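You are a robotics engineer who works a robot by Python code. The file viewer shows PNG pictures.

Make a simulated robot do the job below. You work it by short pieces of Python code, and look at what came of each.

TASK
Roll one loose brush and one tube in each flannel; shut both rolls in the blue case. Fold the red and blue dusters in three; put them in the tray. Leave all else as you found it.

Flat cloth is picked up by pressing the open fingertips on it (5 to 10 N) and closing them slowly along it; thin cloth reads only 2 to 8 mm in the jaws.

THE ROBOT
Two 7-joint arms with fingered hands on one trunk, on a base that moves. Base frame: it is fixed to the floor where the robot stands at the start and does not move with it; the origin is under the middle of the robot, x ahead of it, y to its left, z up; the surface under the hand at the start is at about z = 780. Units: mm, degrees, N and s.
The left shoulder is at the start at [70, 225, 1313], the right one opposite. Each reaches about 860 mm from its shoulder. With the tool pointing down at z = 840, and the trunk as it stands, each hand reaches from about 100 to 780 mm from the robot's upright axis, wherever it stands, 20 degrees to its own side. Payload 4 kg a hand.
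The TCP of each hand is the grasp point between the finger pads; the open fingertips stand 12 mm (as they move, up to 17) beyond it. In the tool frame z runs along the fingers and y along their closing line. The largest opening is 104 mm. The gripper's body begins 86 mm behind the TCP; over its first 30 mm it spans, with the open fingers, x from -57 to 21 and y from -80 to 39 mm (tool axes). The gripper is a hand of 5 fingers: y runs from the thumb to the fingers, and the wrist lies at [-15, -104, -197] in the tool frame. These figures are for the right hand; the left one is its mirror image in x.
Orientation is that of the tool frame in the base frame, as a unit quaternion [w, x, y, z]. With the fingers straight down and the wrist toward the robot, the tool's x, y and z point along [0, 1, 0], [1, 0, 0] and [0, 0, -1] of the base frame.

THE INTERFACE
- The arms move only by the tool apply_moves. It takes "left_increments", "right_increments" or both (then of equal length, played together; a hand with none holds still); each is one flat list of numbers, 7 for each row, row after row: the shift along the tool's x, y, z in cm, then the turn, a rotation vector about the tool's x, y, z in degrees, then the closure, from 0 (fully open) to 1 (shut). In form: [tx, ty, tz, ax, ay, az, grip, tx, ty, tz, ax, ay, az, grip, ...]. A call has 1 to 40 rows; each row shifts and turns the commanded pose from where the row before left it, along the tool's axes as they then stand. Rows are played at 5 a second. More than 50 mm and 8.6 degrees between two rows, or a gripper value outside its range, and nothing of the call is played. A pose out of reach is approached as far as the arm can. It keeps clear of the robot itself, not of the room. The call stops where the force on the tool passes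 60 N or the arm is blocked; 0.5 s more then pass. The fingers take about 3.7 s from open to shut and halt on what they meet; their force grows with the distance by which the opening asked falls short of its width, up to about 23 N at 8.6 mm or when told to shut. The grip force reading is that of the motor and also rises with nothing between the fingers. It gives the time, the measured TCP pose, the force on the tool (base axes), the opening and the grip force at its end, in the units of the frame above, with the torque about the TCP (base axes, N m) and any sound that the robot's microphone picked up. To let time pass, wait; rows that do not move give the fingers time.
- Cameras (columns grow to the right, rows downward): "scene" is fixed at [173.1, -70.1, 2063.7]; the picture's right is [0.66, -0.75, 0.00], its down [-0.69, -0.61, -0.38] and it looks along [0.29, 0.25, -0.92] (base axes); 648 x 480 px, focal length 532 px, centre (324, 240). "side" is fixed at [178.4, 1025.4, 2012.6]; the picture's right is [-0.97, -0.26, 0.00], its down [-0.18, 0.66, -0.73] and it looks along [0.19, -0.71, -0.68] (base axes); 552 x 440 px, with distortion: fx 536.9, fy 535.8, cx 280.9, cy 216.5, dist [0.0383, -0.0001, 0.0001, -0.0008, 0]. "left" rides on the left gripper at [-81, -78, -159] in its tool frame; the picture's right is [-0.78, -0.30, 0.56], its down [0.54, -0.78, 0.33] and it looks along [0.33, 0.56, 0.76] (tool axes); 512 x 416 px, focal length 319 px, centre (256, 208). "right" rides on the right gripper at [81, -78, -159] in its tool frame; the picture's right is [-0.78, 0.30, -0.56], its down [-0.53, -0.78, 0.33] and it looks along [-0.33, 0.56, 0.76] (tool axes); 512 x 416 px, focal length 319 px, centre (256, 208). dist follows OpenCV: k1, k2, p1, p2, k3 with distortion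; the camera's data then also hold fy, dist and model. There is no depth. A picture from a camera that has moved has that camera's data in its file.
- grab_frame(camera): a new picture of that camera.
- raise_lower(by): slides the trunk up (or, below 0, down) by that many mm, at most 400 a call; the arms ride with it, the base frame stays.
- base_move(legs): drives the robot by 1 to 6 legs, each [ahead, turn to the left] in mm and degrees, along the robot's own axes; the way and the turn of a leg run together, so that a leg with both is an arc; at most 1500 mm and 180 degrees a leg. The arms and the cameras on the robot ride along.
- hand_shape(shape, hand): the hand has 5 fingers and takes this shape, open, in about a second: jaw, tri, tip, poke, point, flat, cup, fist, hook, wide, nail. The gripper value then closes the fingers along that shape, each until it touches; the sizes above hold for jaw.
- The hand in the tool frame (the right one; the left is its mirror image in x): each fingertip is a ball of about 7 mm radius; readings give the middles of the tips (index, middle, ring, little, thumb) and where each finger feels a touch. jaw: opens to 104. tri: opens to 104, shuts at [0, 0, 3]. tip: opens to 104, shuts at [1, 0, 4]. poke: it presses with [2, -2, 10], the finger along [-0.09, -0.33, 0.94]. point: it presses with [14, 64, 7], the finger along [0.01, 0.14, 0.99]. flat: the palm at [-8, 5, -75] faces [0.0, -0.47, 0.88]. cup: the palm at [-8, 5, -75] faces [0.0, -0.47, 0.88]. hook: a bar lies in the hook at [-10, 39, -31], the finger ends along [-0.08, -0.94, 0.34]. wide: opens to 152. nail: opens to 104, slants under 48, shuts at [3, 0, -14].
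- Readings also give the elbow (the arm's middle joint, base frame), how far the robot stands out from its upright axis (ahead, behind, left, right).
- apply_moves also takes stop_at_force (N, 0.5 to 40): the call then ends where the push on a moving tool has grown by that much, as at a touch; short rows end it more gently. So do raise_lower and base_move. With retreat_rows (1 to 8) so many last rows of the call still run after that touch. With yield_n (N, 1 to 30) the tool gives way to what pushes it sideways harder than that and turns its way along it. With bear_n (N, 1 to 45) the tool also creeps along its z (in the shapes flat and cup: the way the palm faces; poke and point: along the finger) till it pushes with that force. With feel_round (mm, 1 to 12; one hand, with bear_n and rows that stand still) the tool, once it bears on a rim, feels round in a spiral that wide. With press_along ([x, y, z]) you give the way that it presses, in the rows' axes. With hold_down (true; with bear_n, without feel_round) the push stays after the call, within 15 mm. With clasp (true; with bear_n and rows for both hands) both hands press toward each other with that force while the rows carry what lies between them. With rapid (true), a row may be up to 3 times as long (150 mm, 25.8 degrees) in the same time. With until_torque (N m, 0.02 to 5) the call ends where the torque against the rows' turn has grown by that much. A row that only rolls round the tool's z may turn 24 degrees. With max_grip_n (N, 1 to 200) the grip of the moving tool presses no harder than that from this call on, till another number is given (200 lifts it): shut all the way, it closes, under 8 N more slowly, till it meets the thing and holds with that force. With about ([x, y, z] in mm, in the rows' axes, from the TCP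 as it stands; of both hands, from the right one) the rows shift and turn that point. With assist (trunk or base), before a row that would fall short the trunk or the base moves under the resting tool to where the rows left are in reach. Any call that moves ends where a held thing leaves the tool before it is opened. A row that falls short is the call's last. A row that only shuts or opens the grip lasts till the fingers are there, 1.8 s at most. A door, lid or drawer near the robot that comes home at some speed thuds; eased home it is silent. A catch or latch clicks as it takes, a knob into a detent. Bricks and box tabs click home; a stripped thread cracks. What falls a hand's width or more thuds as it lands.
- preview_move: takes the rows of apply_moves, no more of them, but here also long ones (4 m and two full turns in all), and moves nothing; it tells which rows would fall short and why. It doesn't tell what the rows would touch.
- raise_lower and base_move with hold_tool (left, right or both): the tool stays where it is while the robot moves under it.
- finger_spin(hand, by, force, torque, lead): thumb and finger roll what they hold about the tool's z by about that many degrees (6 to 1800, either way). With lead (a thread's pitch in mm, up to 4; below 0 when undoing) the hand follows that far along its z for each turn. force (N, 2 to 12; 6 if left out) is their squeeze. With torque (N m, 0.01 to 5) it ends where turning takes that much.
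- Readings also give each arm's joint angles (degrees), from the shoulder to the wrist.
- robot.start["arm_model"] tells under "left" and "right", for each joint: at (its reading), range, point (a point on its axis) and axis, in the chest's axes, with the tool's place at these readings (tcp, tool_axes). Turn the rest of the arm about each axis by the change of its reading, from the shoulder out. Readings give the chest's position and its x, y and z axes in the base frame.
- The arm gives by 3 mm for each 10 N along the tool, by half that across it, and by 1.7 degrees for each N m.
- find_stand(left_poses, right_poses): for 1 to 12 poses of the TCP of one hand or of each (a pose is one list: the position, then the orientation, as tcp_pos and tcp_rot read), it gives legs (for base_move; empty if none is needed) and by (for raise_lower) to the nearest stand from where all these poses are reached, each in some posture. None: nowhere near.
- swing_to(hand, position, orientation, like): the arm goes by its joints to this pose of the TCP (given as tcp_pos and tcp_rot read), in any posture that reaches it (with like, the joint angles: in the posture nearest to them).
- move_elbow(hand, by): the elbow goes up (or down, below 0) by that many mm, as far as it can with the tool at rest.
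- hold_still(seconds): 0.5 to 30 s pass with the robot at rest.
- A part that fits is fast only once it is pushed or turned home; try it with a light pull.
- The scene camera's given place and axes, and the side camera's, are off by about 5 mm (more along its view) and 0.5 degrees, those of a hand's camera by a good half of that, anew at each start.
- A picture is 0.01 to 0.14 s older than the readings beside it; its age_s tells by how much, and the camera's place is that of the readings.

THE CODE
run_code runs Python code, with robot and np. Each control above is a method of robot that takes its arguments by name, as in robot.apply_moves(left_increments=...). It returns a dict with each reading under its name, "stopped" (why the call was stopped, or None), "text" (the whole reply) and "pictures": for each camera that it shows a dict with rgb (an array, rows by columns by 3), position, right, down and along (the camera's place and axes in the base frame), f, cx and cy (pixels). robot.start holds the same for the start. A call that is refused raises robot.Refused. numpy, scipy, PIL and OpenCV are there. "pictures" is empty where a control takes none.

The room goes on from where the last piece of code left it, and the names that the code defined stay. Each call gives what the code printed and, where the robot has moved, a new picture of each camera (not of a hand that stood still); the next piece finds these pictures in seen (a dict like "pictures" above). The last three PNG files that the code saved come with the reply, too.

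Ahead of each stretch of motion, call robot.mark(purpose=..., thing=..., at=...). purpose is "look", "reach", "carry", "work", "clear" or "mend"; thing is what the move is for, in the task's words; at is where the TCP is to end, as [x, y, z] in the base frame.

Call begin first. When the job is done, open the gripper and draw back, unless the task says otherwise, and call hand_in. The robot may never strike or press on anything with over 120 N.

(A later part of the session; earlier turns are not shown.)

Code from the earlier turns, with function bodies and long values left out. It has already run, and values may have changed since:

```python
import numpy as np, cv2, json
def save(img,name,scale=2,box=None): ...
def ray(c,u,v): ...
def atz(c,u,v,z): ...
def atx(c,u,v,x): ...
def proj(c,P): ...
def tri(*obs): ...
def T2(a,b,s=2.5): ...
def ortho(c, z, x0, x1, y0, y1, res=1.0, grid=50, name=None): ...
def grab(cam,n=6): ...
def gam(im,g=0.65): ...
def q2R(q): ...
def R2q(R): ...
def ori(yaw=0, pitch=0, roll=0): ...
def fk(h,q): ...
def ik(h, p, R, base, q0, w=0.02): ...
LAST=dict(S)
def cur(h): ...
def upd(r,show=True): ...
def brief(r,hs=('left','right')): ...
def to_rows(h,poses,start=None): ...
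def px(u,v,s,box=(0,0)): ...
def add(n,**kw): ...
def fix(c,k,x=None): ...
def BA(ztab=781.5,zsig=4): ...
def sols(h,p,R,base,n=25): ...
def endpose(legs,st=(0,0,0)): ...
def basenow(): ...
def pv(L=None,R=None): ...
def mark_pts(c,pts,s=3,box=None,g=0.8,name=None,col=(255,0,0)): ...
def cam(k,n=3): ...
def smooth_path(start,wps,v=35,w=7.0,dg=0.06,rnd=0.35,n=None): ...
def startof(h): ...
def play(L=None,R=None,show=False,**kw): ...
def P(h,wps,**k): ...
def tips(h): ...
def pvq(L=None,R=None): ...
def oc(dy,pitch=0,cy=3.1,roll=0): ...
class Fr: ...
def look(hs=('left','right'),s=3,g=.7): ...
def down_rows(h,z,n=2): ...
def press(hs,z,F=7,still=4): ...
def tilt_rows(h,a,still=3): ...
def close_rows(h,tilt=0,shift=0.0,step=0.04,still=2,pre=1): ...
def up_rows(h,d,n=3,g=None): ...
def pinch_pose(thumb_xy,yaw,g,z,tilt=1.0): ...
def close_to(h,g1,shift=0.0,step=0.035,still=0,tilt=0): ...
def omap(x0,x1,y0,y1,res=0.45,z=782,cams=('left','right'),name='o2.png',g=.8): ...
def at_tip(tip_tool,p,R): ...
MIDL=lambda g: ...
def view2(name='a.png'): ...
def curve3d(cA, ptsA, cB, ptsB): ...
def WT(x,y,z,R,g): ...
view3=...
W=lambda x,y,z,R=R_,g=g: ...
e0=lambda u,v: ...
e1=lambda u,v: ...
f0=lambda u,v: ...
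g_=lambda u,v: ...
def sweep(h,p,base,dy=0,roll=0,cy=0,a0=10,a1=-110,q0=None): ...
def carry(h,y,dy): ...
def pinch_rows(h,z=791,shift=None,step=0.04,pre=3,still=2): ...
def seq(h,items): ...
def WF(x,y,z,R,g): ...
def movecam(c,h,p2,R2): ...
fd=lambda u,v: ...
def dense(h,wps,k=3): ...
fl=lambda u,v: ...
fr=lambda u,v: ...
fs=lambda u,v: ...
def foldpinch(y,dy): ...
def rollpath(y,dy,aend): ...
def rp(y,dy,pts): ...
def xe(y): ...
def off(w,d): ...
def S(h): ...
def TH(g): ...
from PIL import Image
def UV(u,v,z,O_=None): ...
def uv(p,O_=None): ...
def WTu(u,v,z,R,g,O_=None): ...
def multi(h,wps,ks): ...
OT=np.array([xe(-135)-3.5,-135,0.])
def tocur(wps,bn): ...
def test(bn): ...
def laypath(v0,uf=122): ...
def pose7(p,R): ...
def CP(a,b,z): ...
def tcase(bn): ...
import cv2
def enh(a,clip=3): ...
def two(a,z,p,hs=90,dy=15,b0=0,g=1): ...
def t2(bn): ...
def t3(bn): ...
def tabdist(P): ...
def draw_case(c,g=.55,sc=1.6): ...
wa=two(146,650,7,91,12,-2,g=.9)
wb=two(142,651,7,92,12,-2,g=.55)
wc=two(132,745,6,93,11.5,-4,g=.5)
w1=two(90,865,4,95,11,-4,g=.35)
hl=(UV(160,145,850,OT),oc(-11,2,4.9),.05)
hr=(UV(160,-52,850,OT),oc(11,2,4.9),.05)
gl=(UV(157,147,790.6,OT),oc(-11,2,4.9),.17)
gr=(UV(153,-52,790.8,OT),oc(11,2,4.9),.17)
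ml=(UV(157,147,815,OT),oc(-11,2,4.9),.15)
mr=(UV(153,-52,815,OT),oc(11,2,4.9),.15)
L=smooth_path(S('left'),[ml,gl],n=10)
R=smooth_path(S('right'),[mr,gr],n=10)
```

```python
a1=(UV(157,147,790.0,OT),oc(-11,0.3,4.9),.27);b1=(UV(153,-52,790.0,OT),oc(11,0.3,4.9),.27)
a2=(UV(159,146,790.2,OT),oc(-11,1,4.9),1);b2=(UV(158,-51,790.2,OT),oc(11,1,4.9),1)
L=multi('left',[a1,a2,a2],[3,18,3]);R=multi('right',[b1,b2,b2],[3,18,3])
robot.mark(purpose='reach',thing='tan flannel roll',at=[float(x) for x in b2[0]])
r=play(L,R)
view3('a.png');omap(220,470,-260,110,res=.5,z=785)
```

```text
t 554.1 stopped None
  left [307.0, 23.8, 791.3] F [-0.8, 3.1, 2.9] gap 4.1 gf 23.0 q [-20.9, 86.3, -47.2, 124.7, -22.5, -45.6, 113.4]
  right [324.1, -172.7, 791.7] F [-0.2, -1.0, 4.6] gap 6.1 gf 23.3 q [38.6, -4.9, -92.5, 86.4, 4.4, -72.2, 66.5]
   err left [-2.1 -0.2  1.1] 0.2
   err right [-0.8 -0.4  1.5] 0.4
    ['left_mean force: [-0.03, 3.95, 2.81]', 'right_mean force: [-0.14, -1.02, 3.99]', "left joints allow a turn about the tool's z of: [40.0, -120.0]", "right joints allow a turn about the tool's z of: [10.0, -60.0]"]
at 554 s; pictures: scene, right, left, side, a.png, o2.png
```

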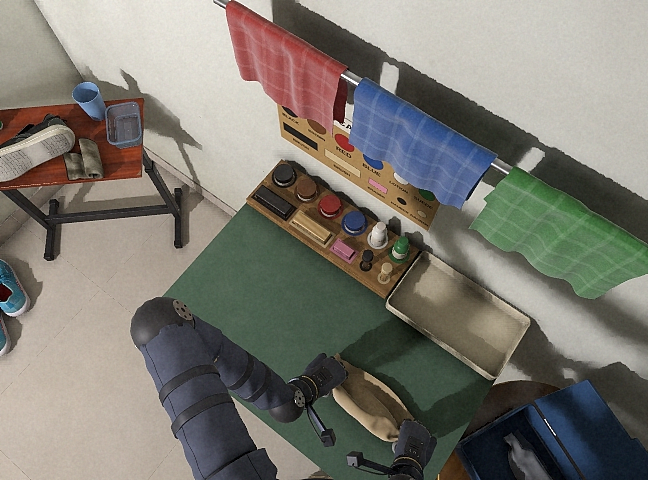

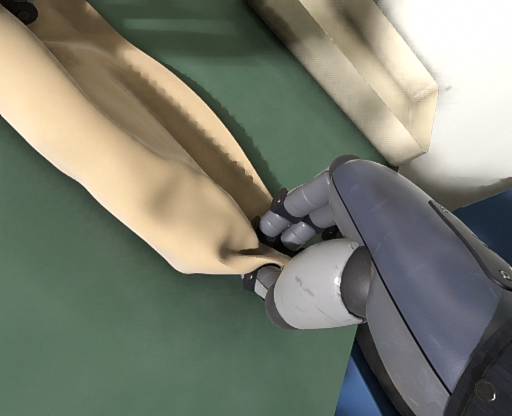

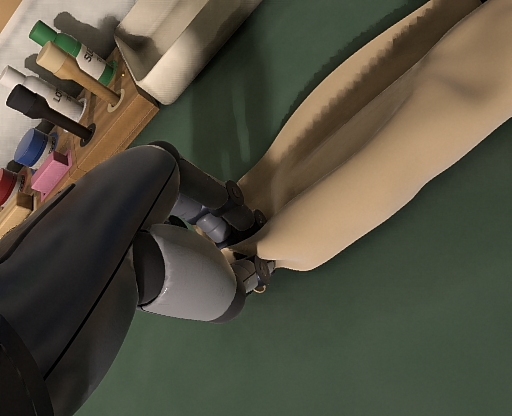

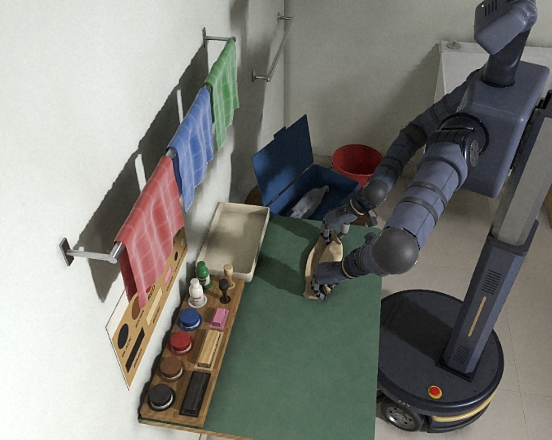

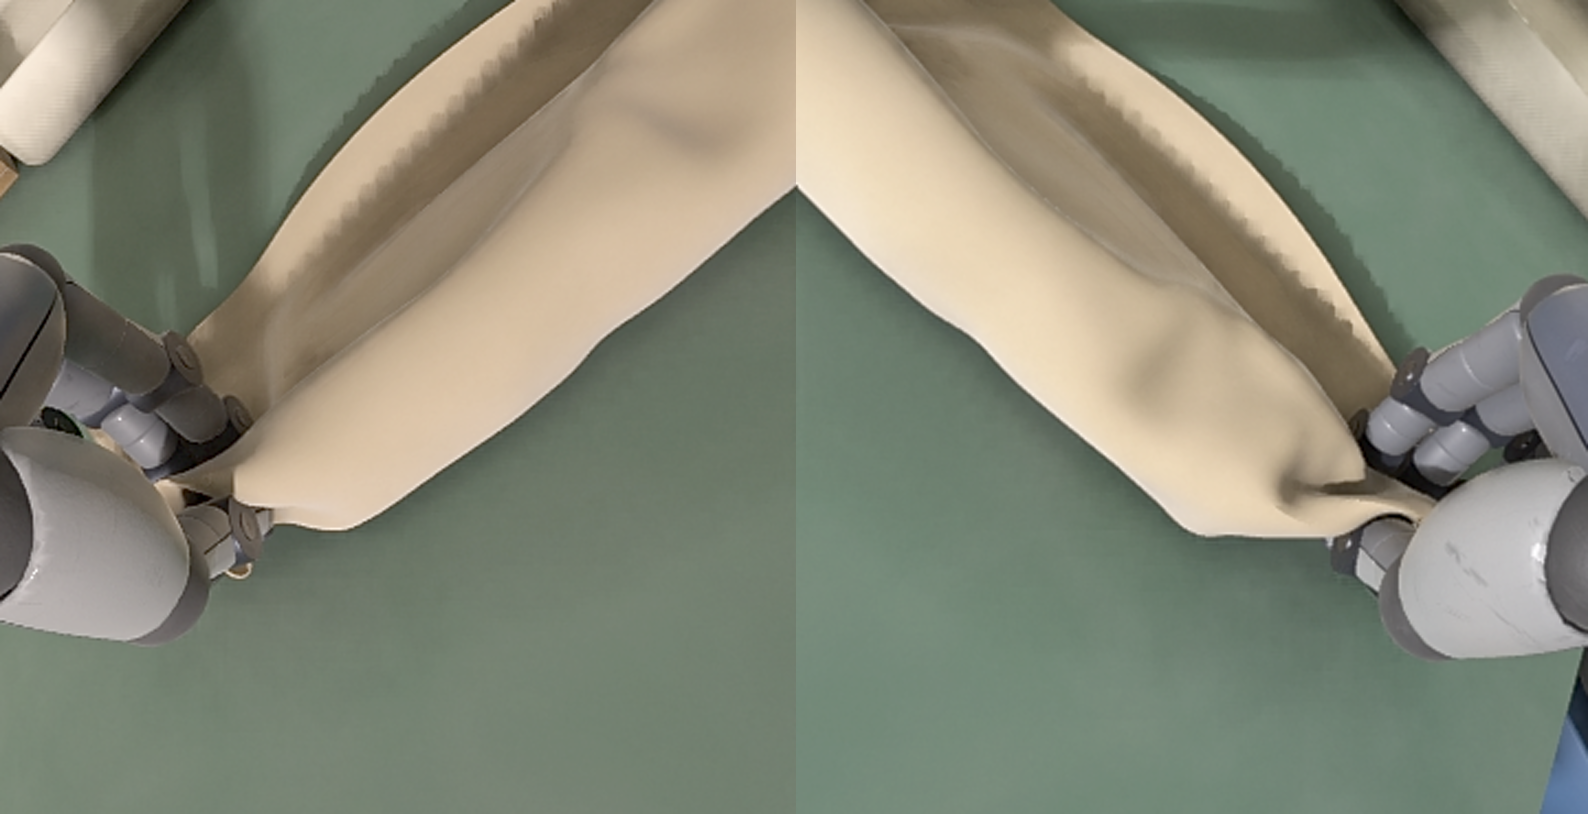

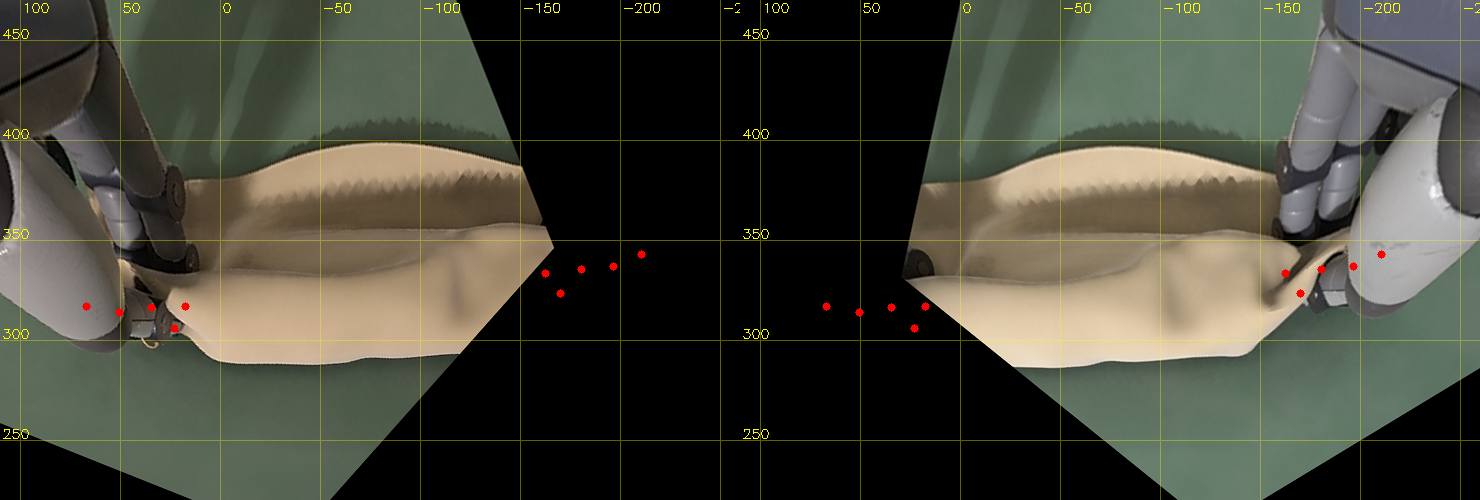

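```python
pl,Rl,_=S('left');pr,Rr,_=S('right')
robot.mark(purpose='carry',thing='tan flannel roll',at=[float(pr[0]),float(pr[1]),822.])
L=smooth_path(S('left'),[(pl+[0,0,32],Rl,1)],n=8)
R=smooth_path(S('right'),[(pr+[0,0,32],Rr,1)],n=8)
r=play(L,R)
view3('a.png')
c=grab('side',4);save(gam(c['rgb'],.8),'b.png',7,(280,200,390,320))
c=grab('scene',4);save(gam(c['rgb'],.8),'c.png',6,(300,330,460,480))
```

```text
t 556.4 stopped None
  left [308.3, 24.8, 821.6] F [0.4, 0.6, -1.3] gap 2.9 gf 23.7 q [-20.9, 92.7, -47.1, 129.7, -21.1, -47.0, 116.5]
  right [324.5, -171.7, 821.2] F [0.1, 1.5, -1.5] gap 4.3 gf 22.1 q [40.8, -4.9, -91.4, 90.7, 6.9, -76.5, 65.8]
   err left [-0.8  0.8 -0.6] 0.1
   err right [-0.4  0.6 -1. ] 0.4
    ["left joints allow a turn about the tool's z of: [40.0, -110.0]", "right joints allow a turn about the tool's z of: [20.0, -120.0]"]
at 556 s; pictures: scene, right, left, side, a.png, b.png, c.png
```

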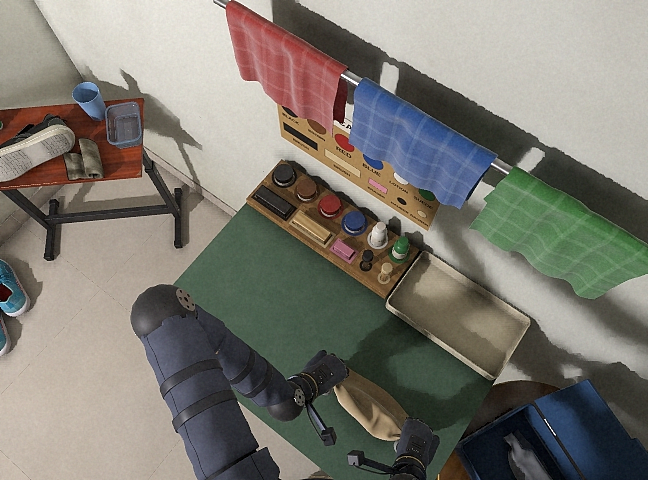

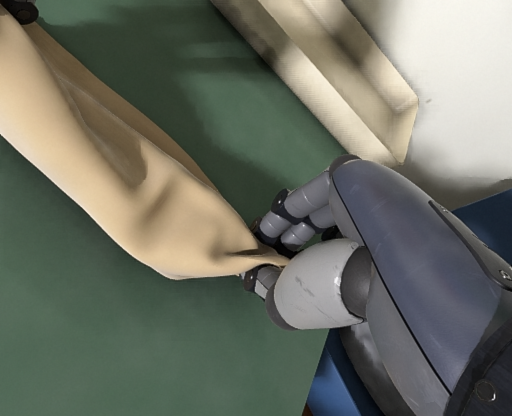

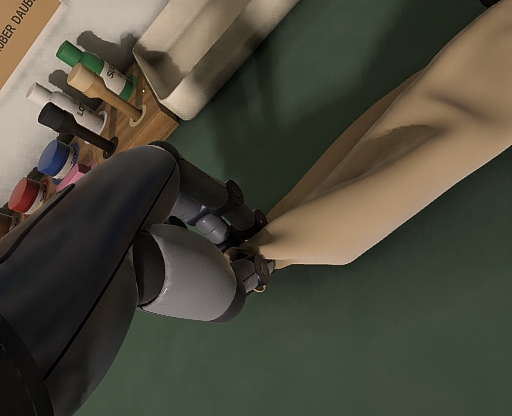

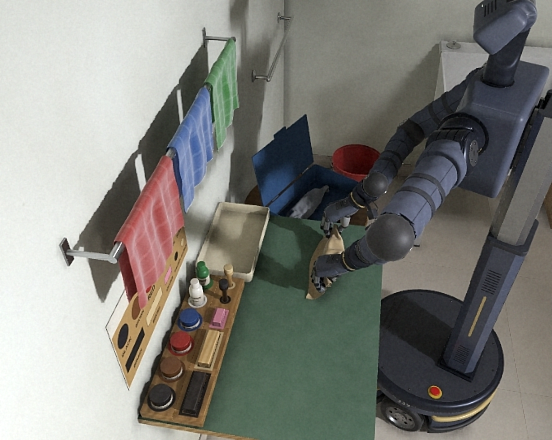

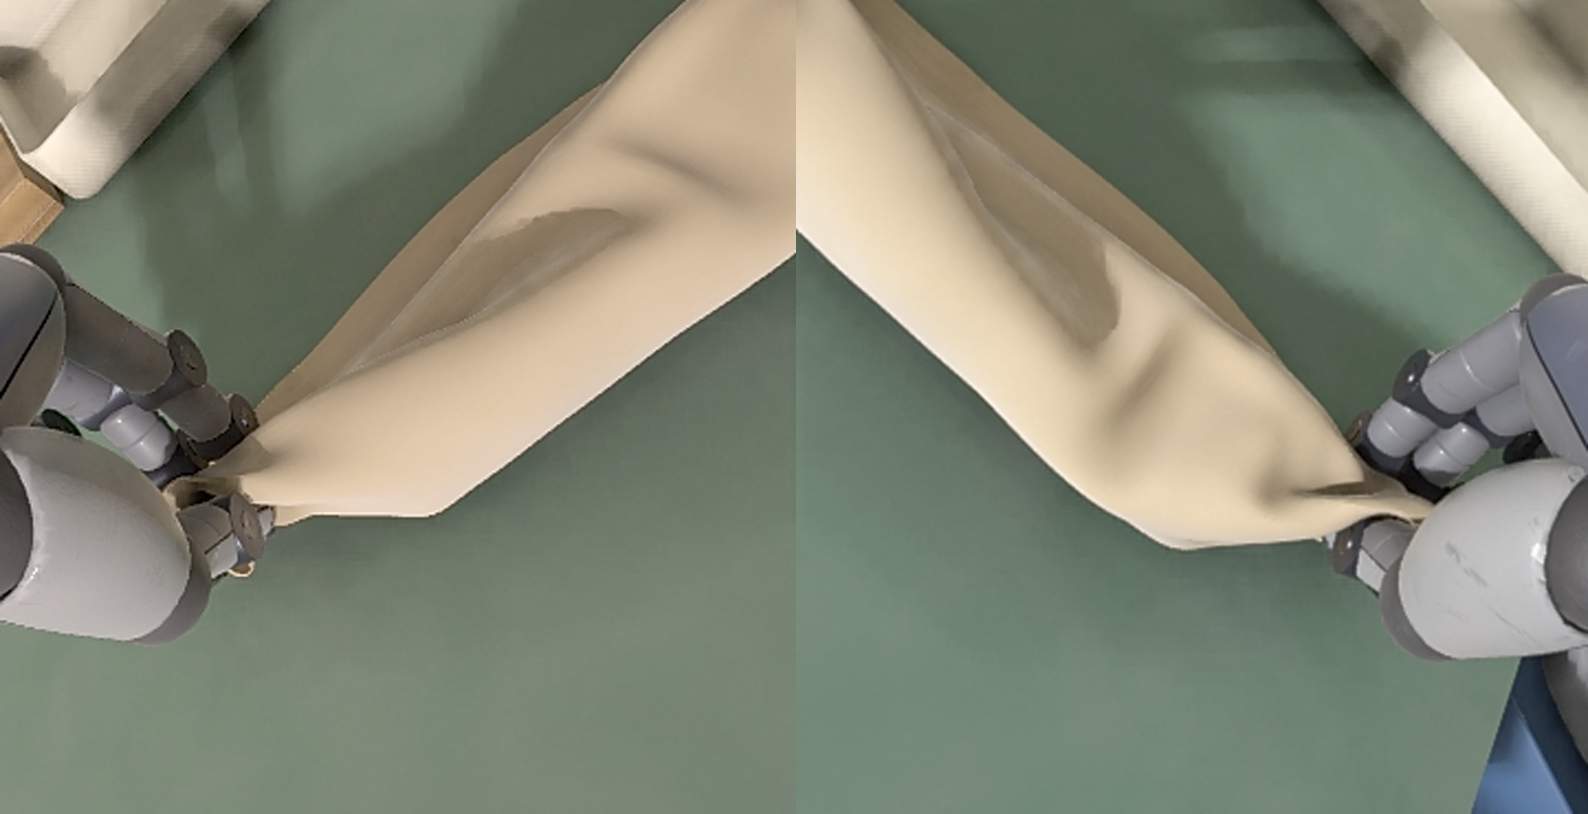

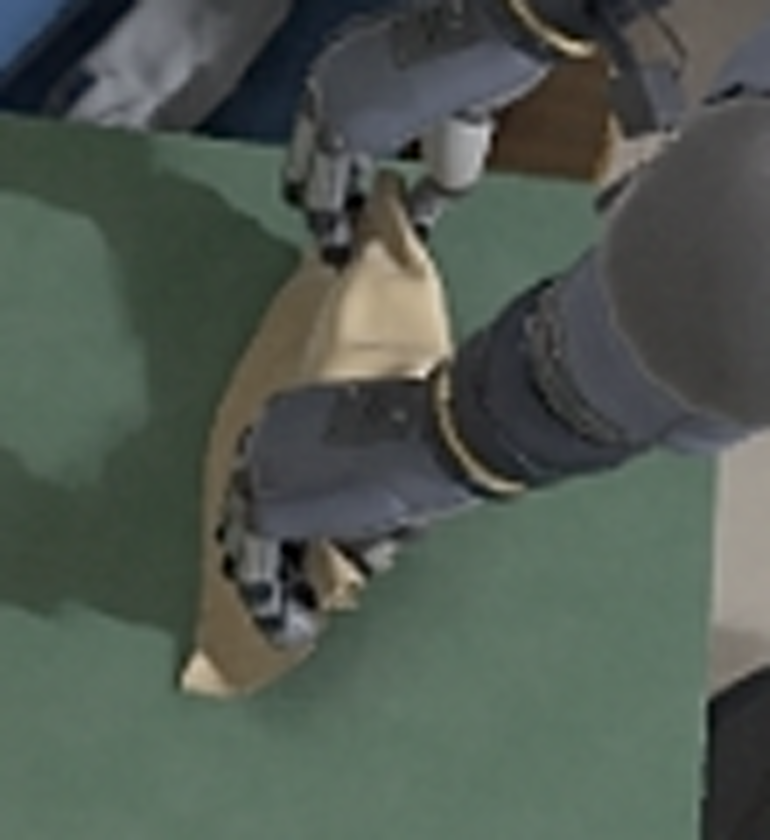

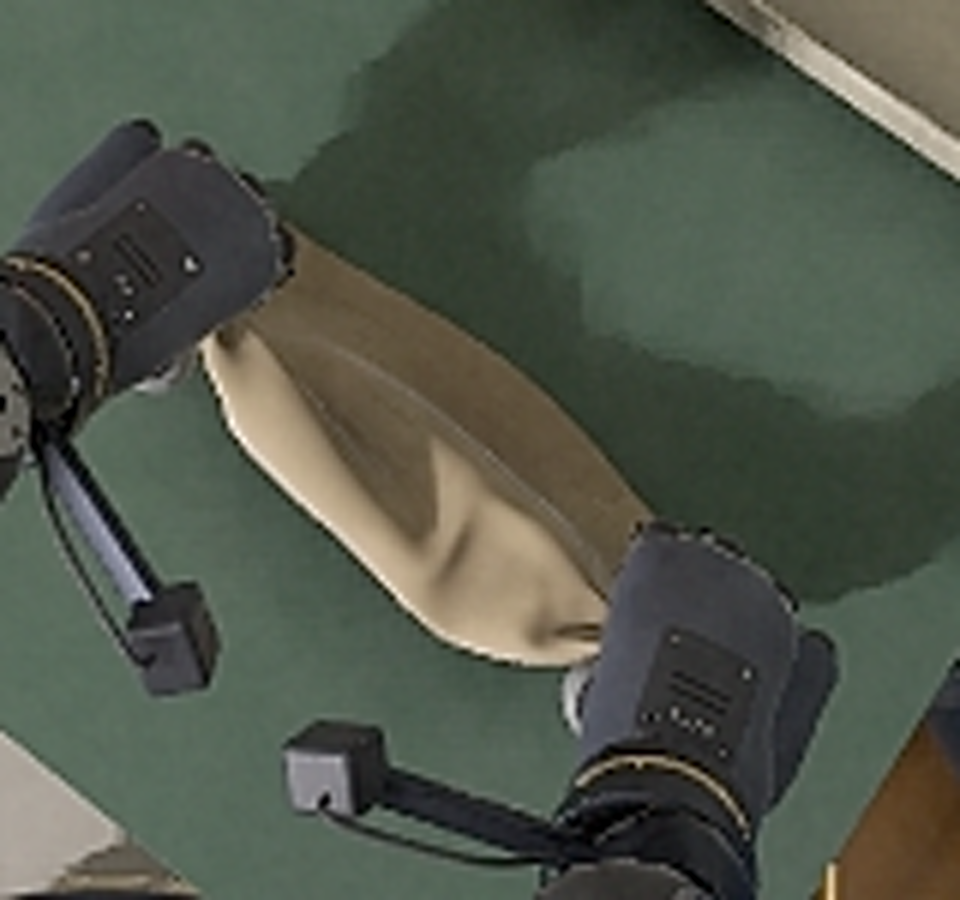

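```python
print(LAST['t'])
cl=cam('left',4);cr=cam('right',4);cs=cam('scene',6);cd=cam('side',6)
print('near-left corner',tri((cl,350,263),(cs,338.3,401)))
print('near-right corner',tri((cr,173,279),(cs,379,439.5)))
print('crease',tri((cl,150+640/2.2,30+215/2.2),(cr,(1110-796)/2.2,30+340/2.2),(cs,300+430/6,330+540/6)))
save(gam(cl['rgb'],.7),'a.png',3,(220,0,512,320));save(gam(cr['rgb'],.8),'b.png',3,(0,0,320,320))
```

```text
556.4
near-left corner (array([291.5, -14. , 785.6]), [0.5, 0.5])
near-right corner (array([ 283.8, -136. ,  828.9]), [3.6, 3.6])
crease (array([306. , -94.8, 827.6]), [1.5, 1.8, 1.1])
at 556 s; pictures: a.png, b.png
```

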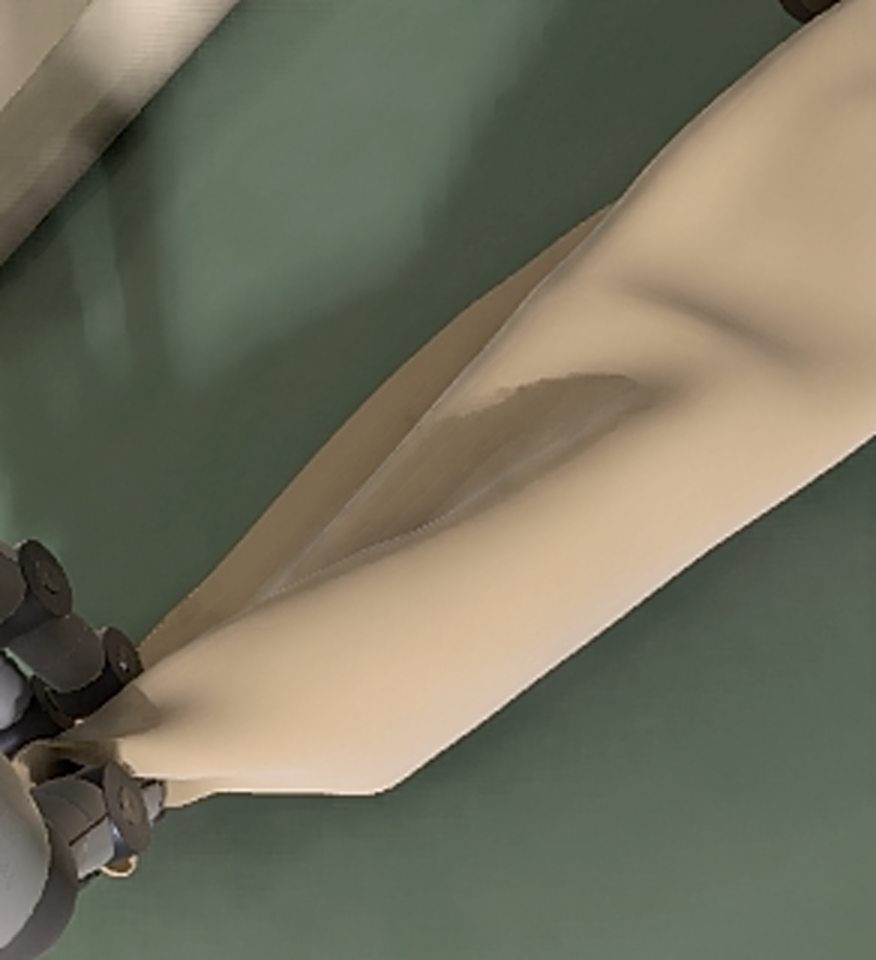

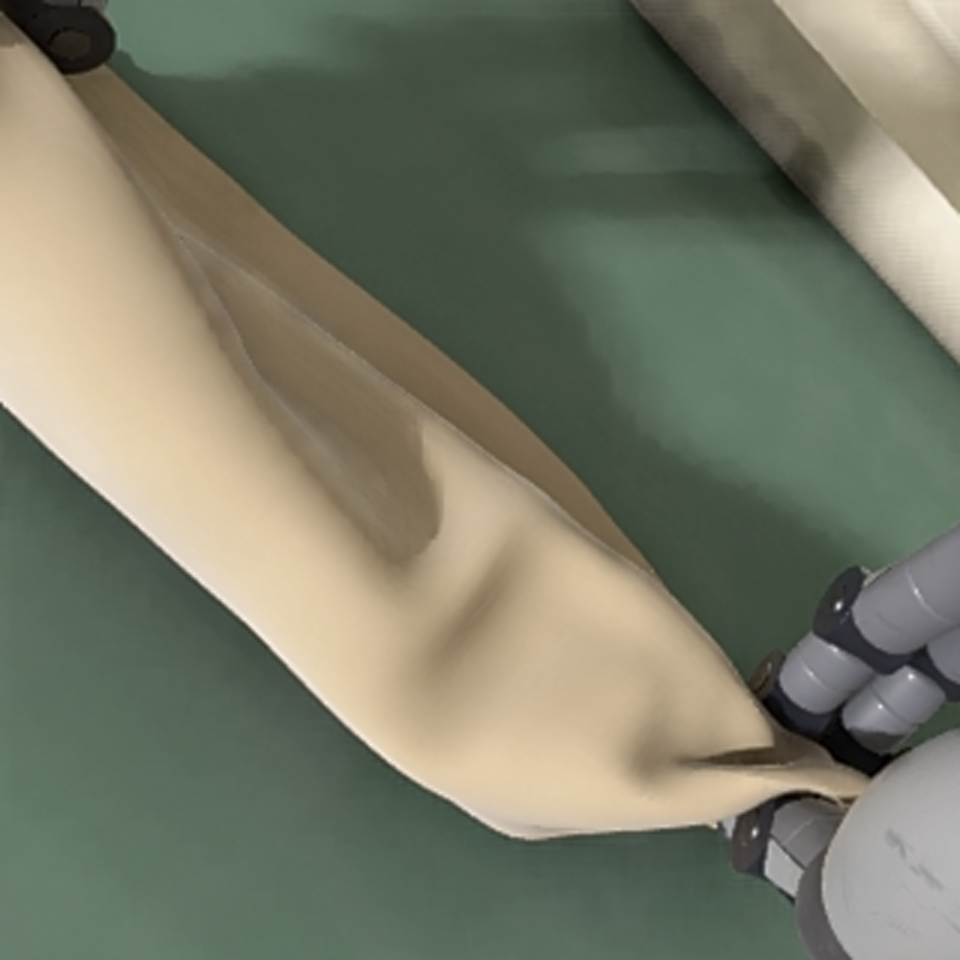

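```python
zl=lambda P:[(220+x/3-.33,y/3-.33) for x,y in P];zr=lambda P:[(x/3-.33,y/3-.33) for x,y in P];zs=lambda P:[(300+x/6-.42,330+y/6-.42) for x,y in P]
sr=zs([(280,335),(350,360),(420,405),(500,465),(570,550),(605,600)]);sh=zs([(290,228),(380,275),(470,335),(550,400),(600,470),(645,520)]);sn=zs([(205,350),(230,425),(330,520),(440,635),(520,665),(600,650)])
for nm,c,P,Q in [('ridge L',cl,zl([(280,585),(350,510),(440,405),(520,310),(610,215)]),sr),('ridge R',cr,zr([(180,235),(300,320),(420,410),(530,490),(650,575)]),sr),
  ('hem L',cl,zl([(150,640),(230,555),(330,440),(470,310),(600,210)]),sh),('hem R',cr,zr([(110,70),(250,205),(400,325),(520,420),(600,505),(650,570)]),sh),
  ('near L',cl,zl([(385,792),(550,670),(700,555),(870,440)]),sn),('near R',cr,zr([(0,403),(240,620),(400,770),(525,838)]),sn)]:
    print(nm,[tuple(uv(p,OT).astype(int).tolist()) for p,e in curve3d(c,P,cs,Q)])
save(gam(cd['rgb'],.7),'a.png',12,(295,225,360,310))
```

```text
ridge L [(179, 97, 808), (184, 76, 805), (184, 49, 810), (183, 27, 816), (179, 9, 824)]
ridge R [(178, 105, 804), (184, 81, 801), (185, 52, 805), (184, 25, 812), (175, -4, 831)]
hem L [(213, 135, 781), (219, 105, 777), (221, 66, 780), (219, 22, 781), (209, -9, 789)]
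hem R [(206, 140, 797), (217, 119, 775), (221, 77, 775), (220, 41, 781), (216, 11, 783), (209, -9, 787)]
near L [(138, 110, 786), (133, 71, 794), (128, 41, 804), (124, 13, 809)]
near R [(138, 104, 782), (130, 45, 796), (123, 6, 807), (132, -22, 795)]
at 556 s; pictures: a.png
```

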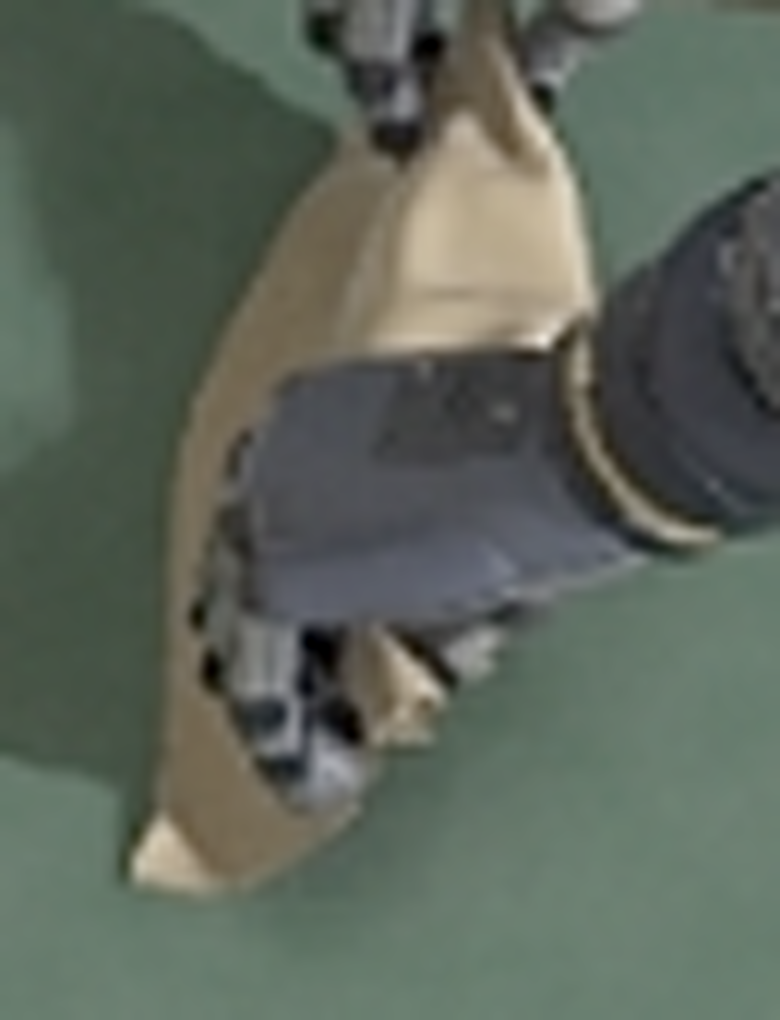

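```python
cd=cam('side',16)
box=(295,255,350,310);sc=16
im=cv2.resize(gam(cd['rgb'],.7)[box[1]:box[3],box[0]:box[2]],None,fx=sc,fy=sc,interpolation=cv2.INTER_CUBIC)
im2=im.copy()
def dot(p,col,r=4):
    q=proj(cd,np.array([p]))[0];cv2.circle(im2,(int((q[0]-box[0]+.5)*sc),int((q[1]-box[1]+.5)*sc)),r,col,-1)
for u in range(120,241,20):
    dot(UV(u,175,781,OT),(255,255,0));dot(UV(u,145,781,OT),(0,255,255));dot(UV(u,115,781,OT),(255,0,255))
for t in tips('left'): dot(t,(255,0,0))
Image.fromarray(np.hstack([im,im2])).save('a.png')
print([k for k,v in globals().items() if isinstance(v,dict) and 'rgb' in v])
import os;print(sorted((os.path.getmtime(f),f) for f in os.listdir('.') if f.endswith('.png'))[-30:])
```

```text
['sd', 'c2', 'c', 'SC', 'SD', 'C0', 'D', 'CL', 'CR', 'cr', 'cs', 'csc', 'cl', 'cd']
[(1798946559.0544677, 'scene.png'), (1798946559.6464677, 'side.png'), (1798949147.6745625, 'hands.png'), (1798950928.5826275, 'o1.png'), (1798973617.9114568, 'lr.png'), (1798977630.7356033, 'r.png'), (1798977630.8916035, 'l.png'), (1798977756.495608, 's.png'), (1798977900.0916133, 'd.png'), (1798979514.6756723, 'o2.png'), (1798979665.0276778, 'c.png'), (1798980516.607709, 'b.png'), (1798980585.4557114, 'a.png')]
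at 556 s; pictures: a.png
```

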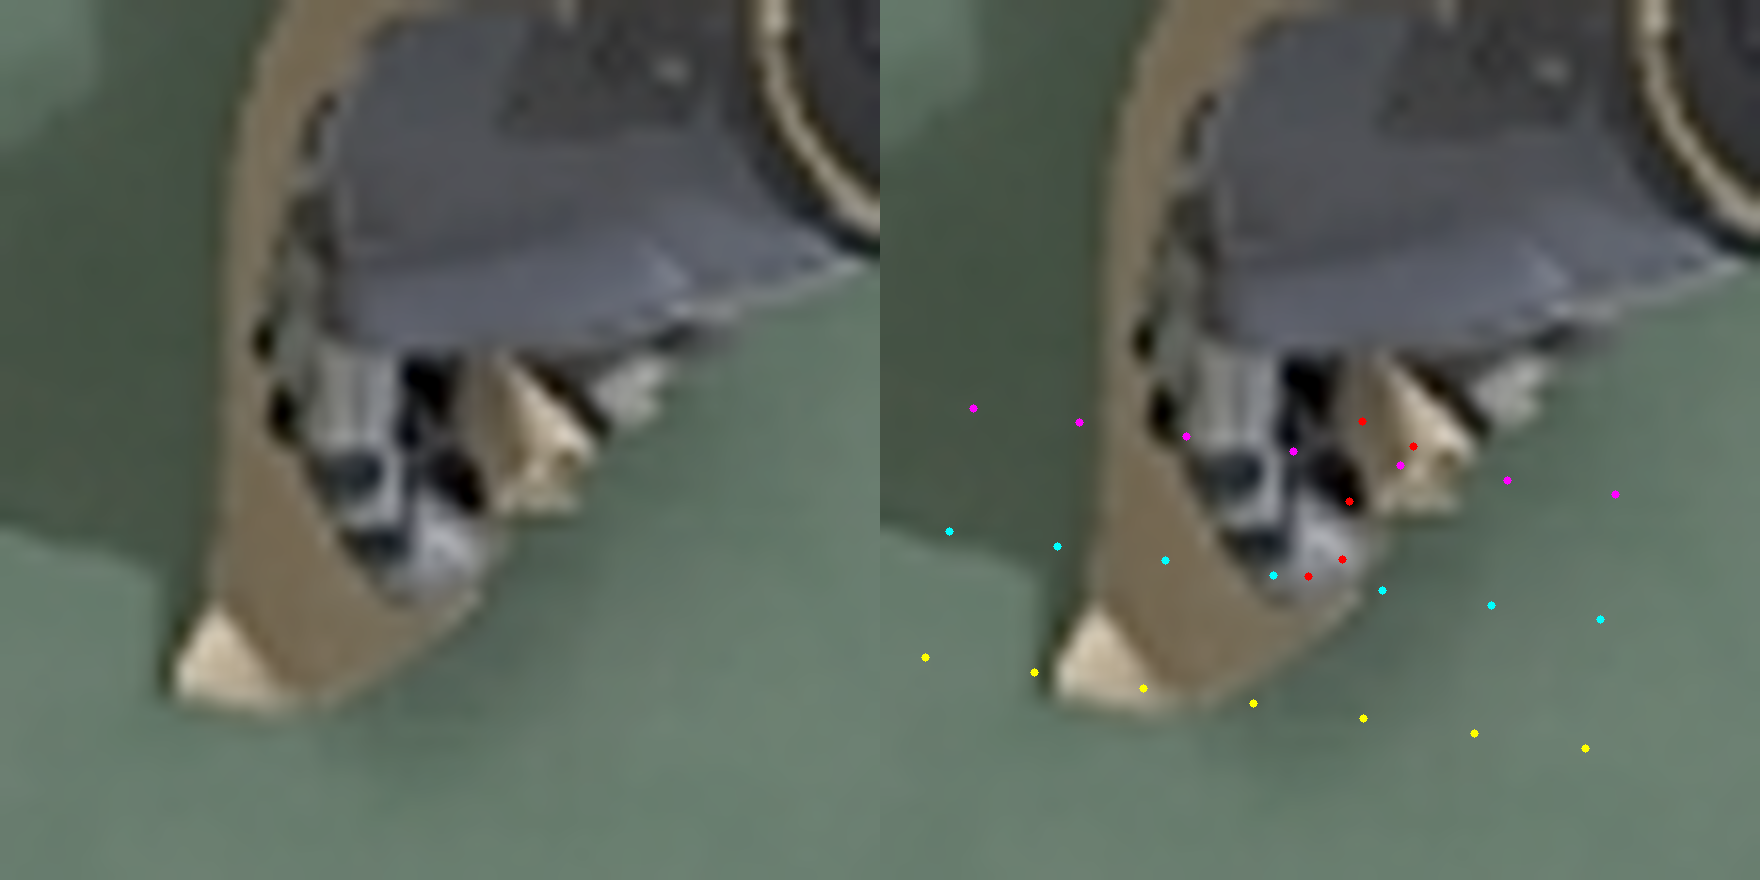

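```python
cl0,cr0,cs0=cl,cr,cs
pl,Rl,_=S('left');pr,Rr,_=S('right')
robot.mark(purpose='carry',thing='tan flannel roll',at=[float(pr[0]),float(pr[1]),834.])
L=smooth_path(S('left'),[(pl+[0,0,12],Rl,1)],n=4)
R=smooth_path(S('right'),[(pr+[0,0,12],Rr,1)],n=4)
r=play(L,R)
cl=cam('left',3);cr=cam('right',3);cs=cam('scene',6);cd=cam('side',8)
def sbs(imgs,box,sc,g,name):
    Image.fromarray(np.hstack([cv2.resize(gam(i['rgb'],g)[box[1]:box[3],box[0]:box[2]],None,fx=sc,fy=sc,interpolation=cv2.INTER_CUBIC) for i in imgs])).save(name)
sbs([cl0,cl],(220,0,512,320),2.6,.7,'a.png');sbs([cr0,cr],(0,0,320,320),2.4,.8,'b.png');save(gam(cd['rgb'],.7),'c.png',10,(295,220,360,310))
```

```text
t 557.6 stopped None
  left [308.3, 25.0, 833.2] F [0.3, 0.2, 0.5] gap 2.6 gf 22.7 q [-20.7, 95.3, -47.4, 131.6, -20.8, -47.4, 117.9]
  right [324.5, -172.3, 833.9] F [-0.7, 0.1, -1.6] gap 4.3 gf 23.4 q [41.4, -4.9, -90.5, 92.5, 7.6, -78.3, 65.1]
   err left [-0.8  1.  -1. ] 0.1
   err right [-0.4  0.  -0.3] 0.4
    ["left joints allow a turn about the tool's z of: [40.0, -110.0]", "right joints allow a turn about the tool's z of: [20.0, -120.0]"]
at 558 s; pictures: scene, right, left, side, a.png, b.png, c.png
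```

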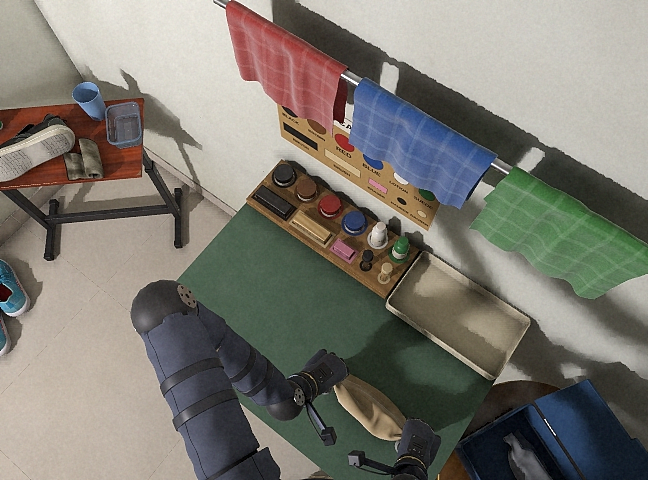

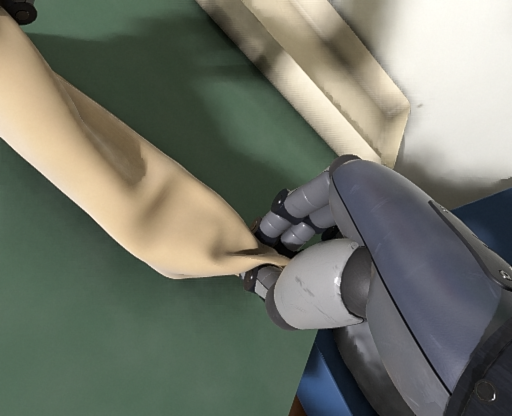

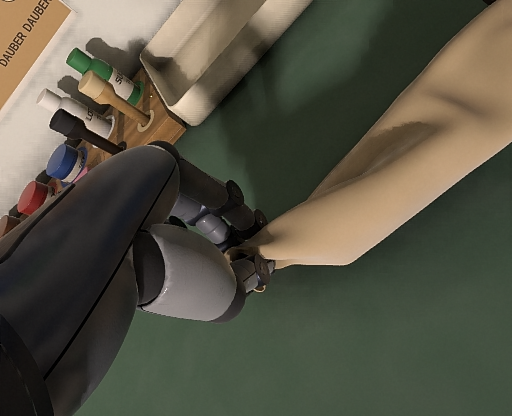

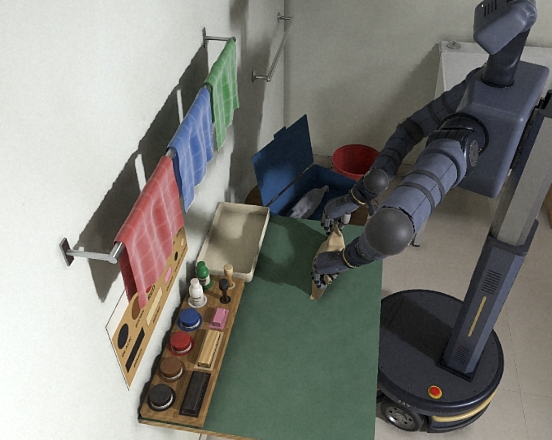

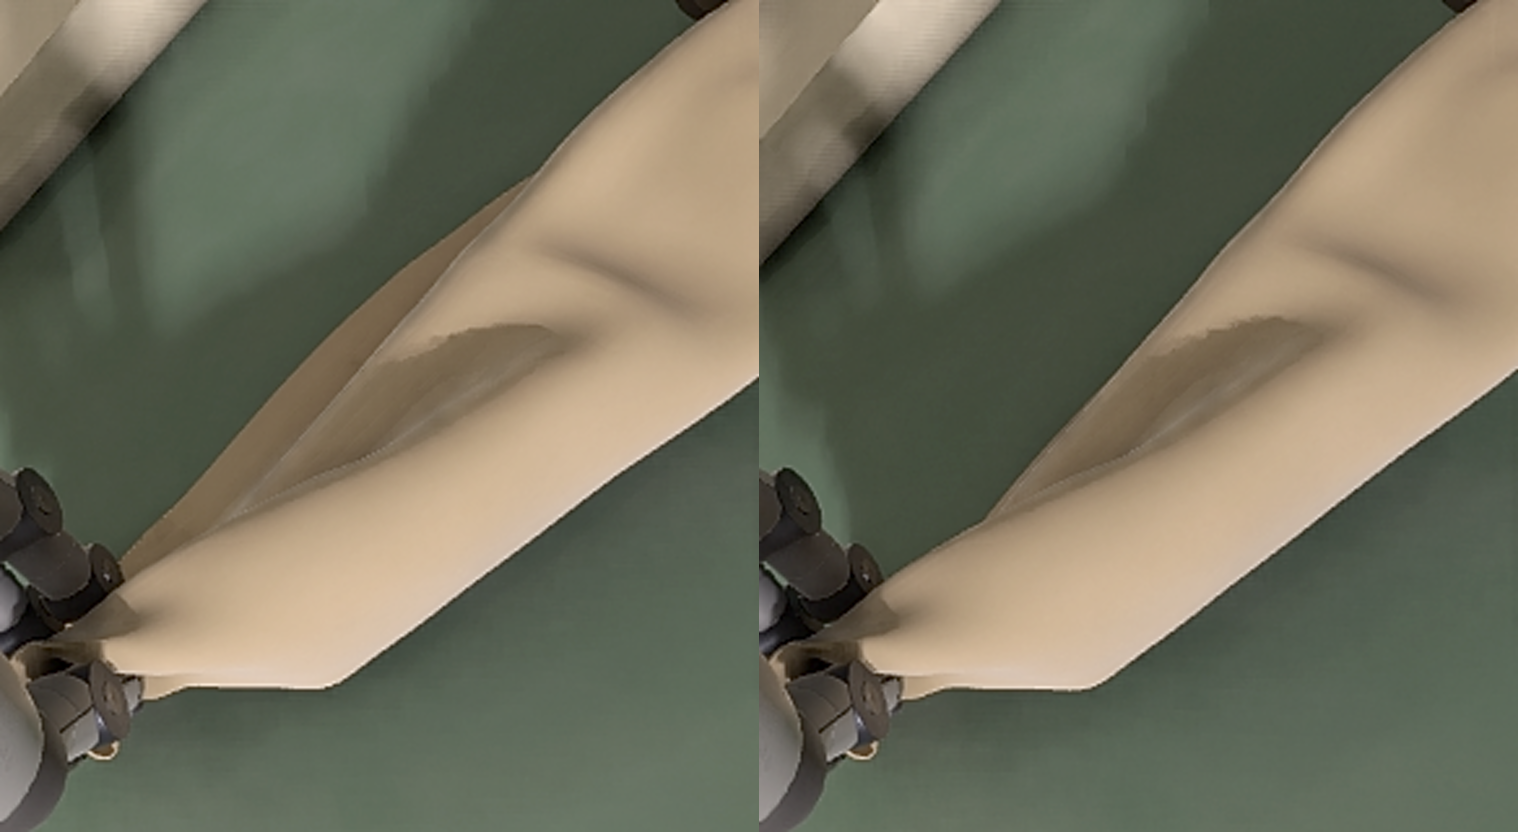

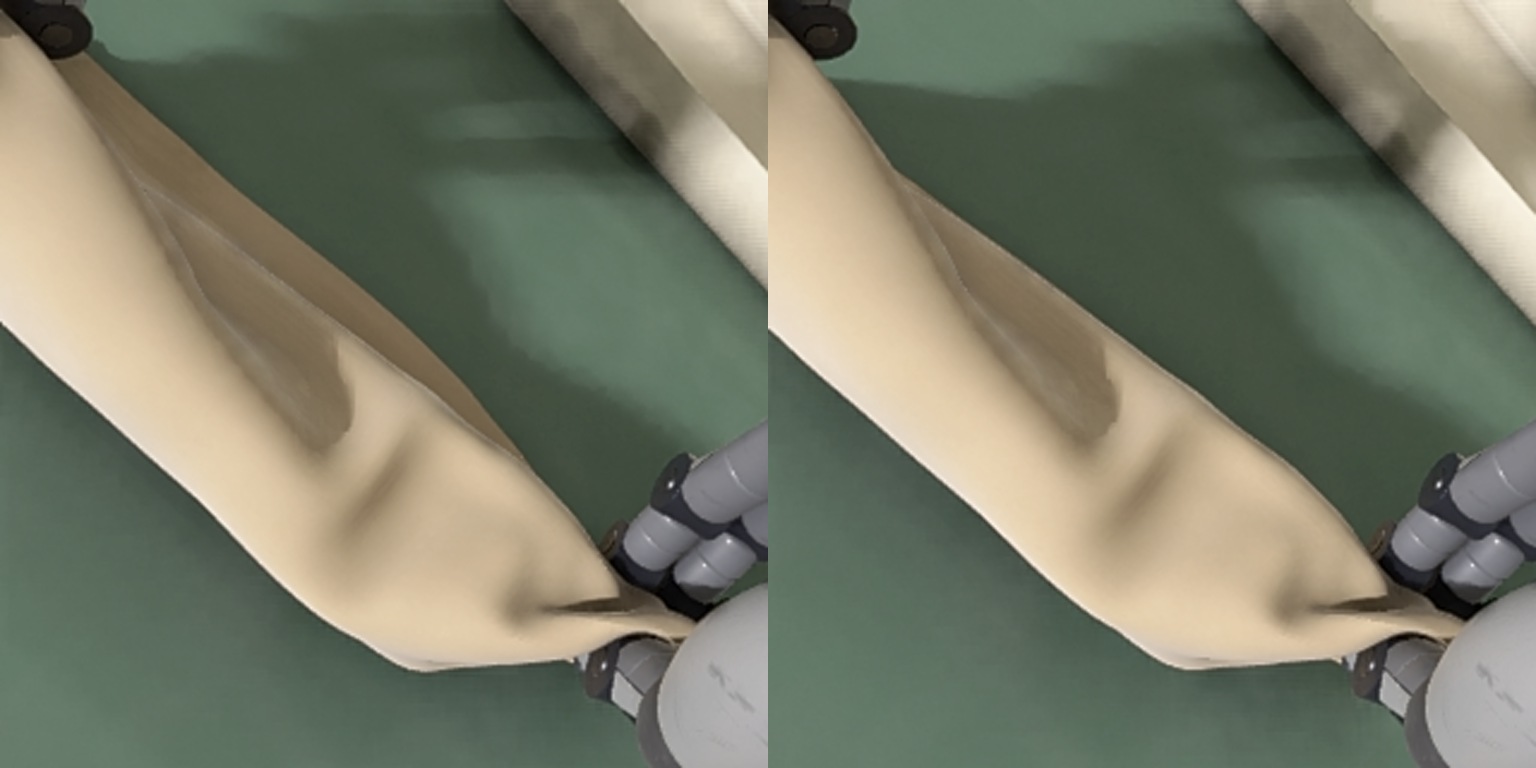

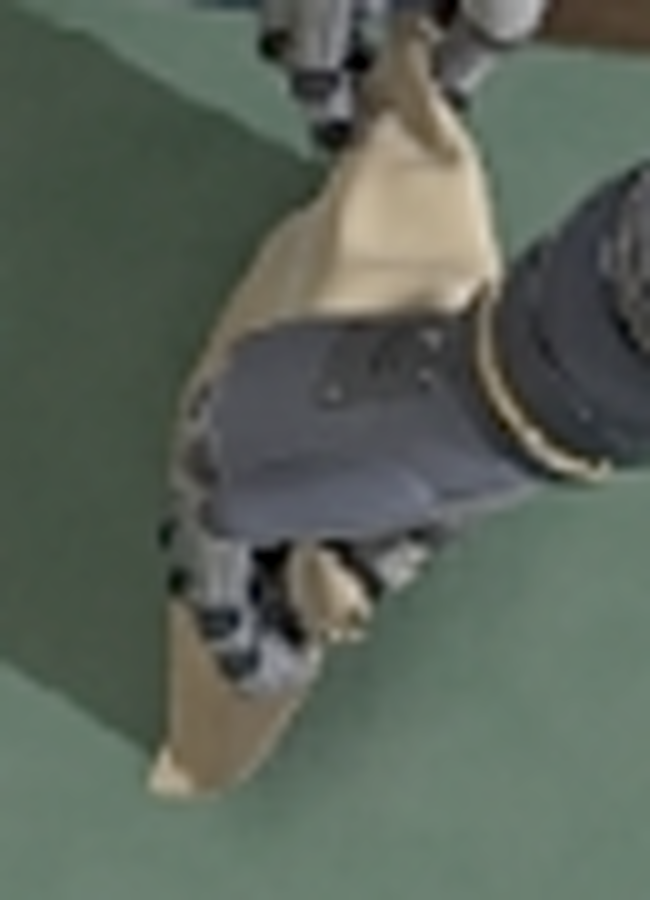

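```python
cl0,cr0=cl,cr
pl,Rl,_=S('left');pr,Rr,_=S('right')
d1=np.array([2,-8,16.]);d2=np.array([20,-70,22.])
robot.mark(purpose='carry',thing='tan flannel roll',at=[float(x) for x in CP(78,-95,655)])
L=smooth_path(S('left'),[(pl+d1,Rl,1),(pl+d2,Rl,1)],n=10)
R=smooth_path(S('right'),[(pr+d1,Rr,1),(pr+d2,Rr,1)],n=10)
r=play(L,R)
cl=cam('left',3);cr=cam('right',3);cs=cam('scene',6);cd=cam('side',8)
sbs([cl0,cl],(220,0,512,320),2.6,.7,'a.png');sbs([cr0,cr],(0,0,320,320),2.4,.8,'b.png');save(gam(cd['rgb'],.7),'c.png',10,(285,190,360,290))
```

```text
t 560.0 stopped None
  left [328.2, -46.0, 855.7] F [0.7, 3.2, 0.9] gap 2.6 gf 22.2 q [-13.6, 82.4, -39.8, 137.2, -2.1, -58.4, 93.4]
  right [344.7, -242.0, 855.6] F [-1.3, 2.0, -0.9] gap 4.3 gf 22.5 q [45.1, 5.7, -86.4, 101.5, 12.8, -77.5, 61.3]
   err left [-0.9 -0.  -0.5] 0.1
   err right [-0.2  0.3 -0.6] 0.4
    ["left joints allow a turn about the tool's z of: [150.0, -60.0]", "right joints allow a turn about the tool's z of: [50.0, -150.0]"]
at 560 s; pictures: scene, right, left, side, a.png, b.png, c.png
```

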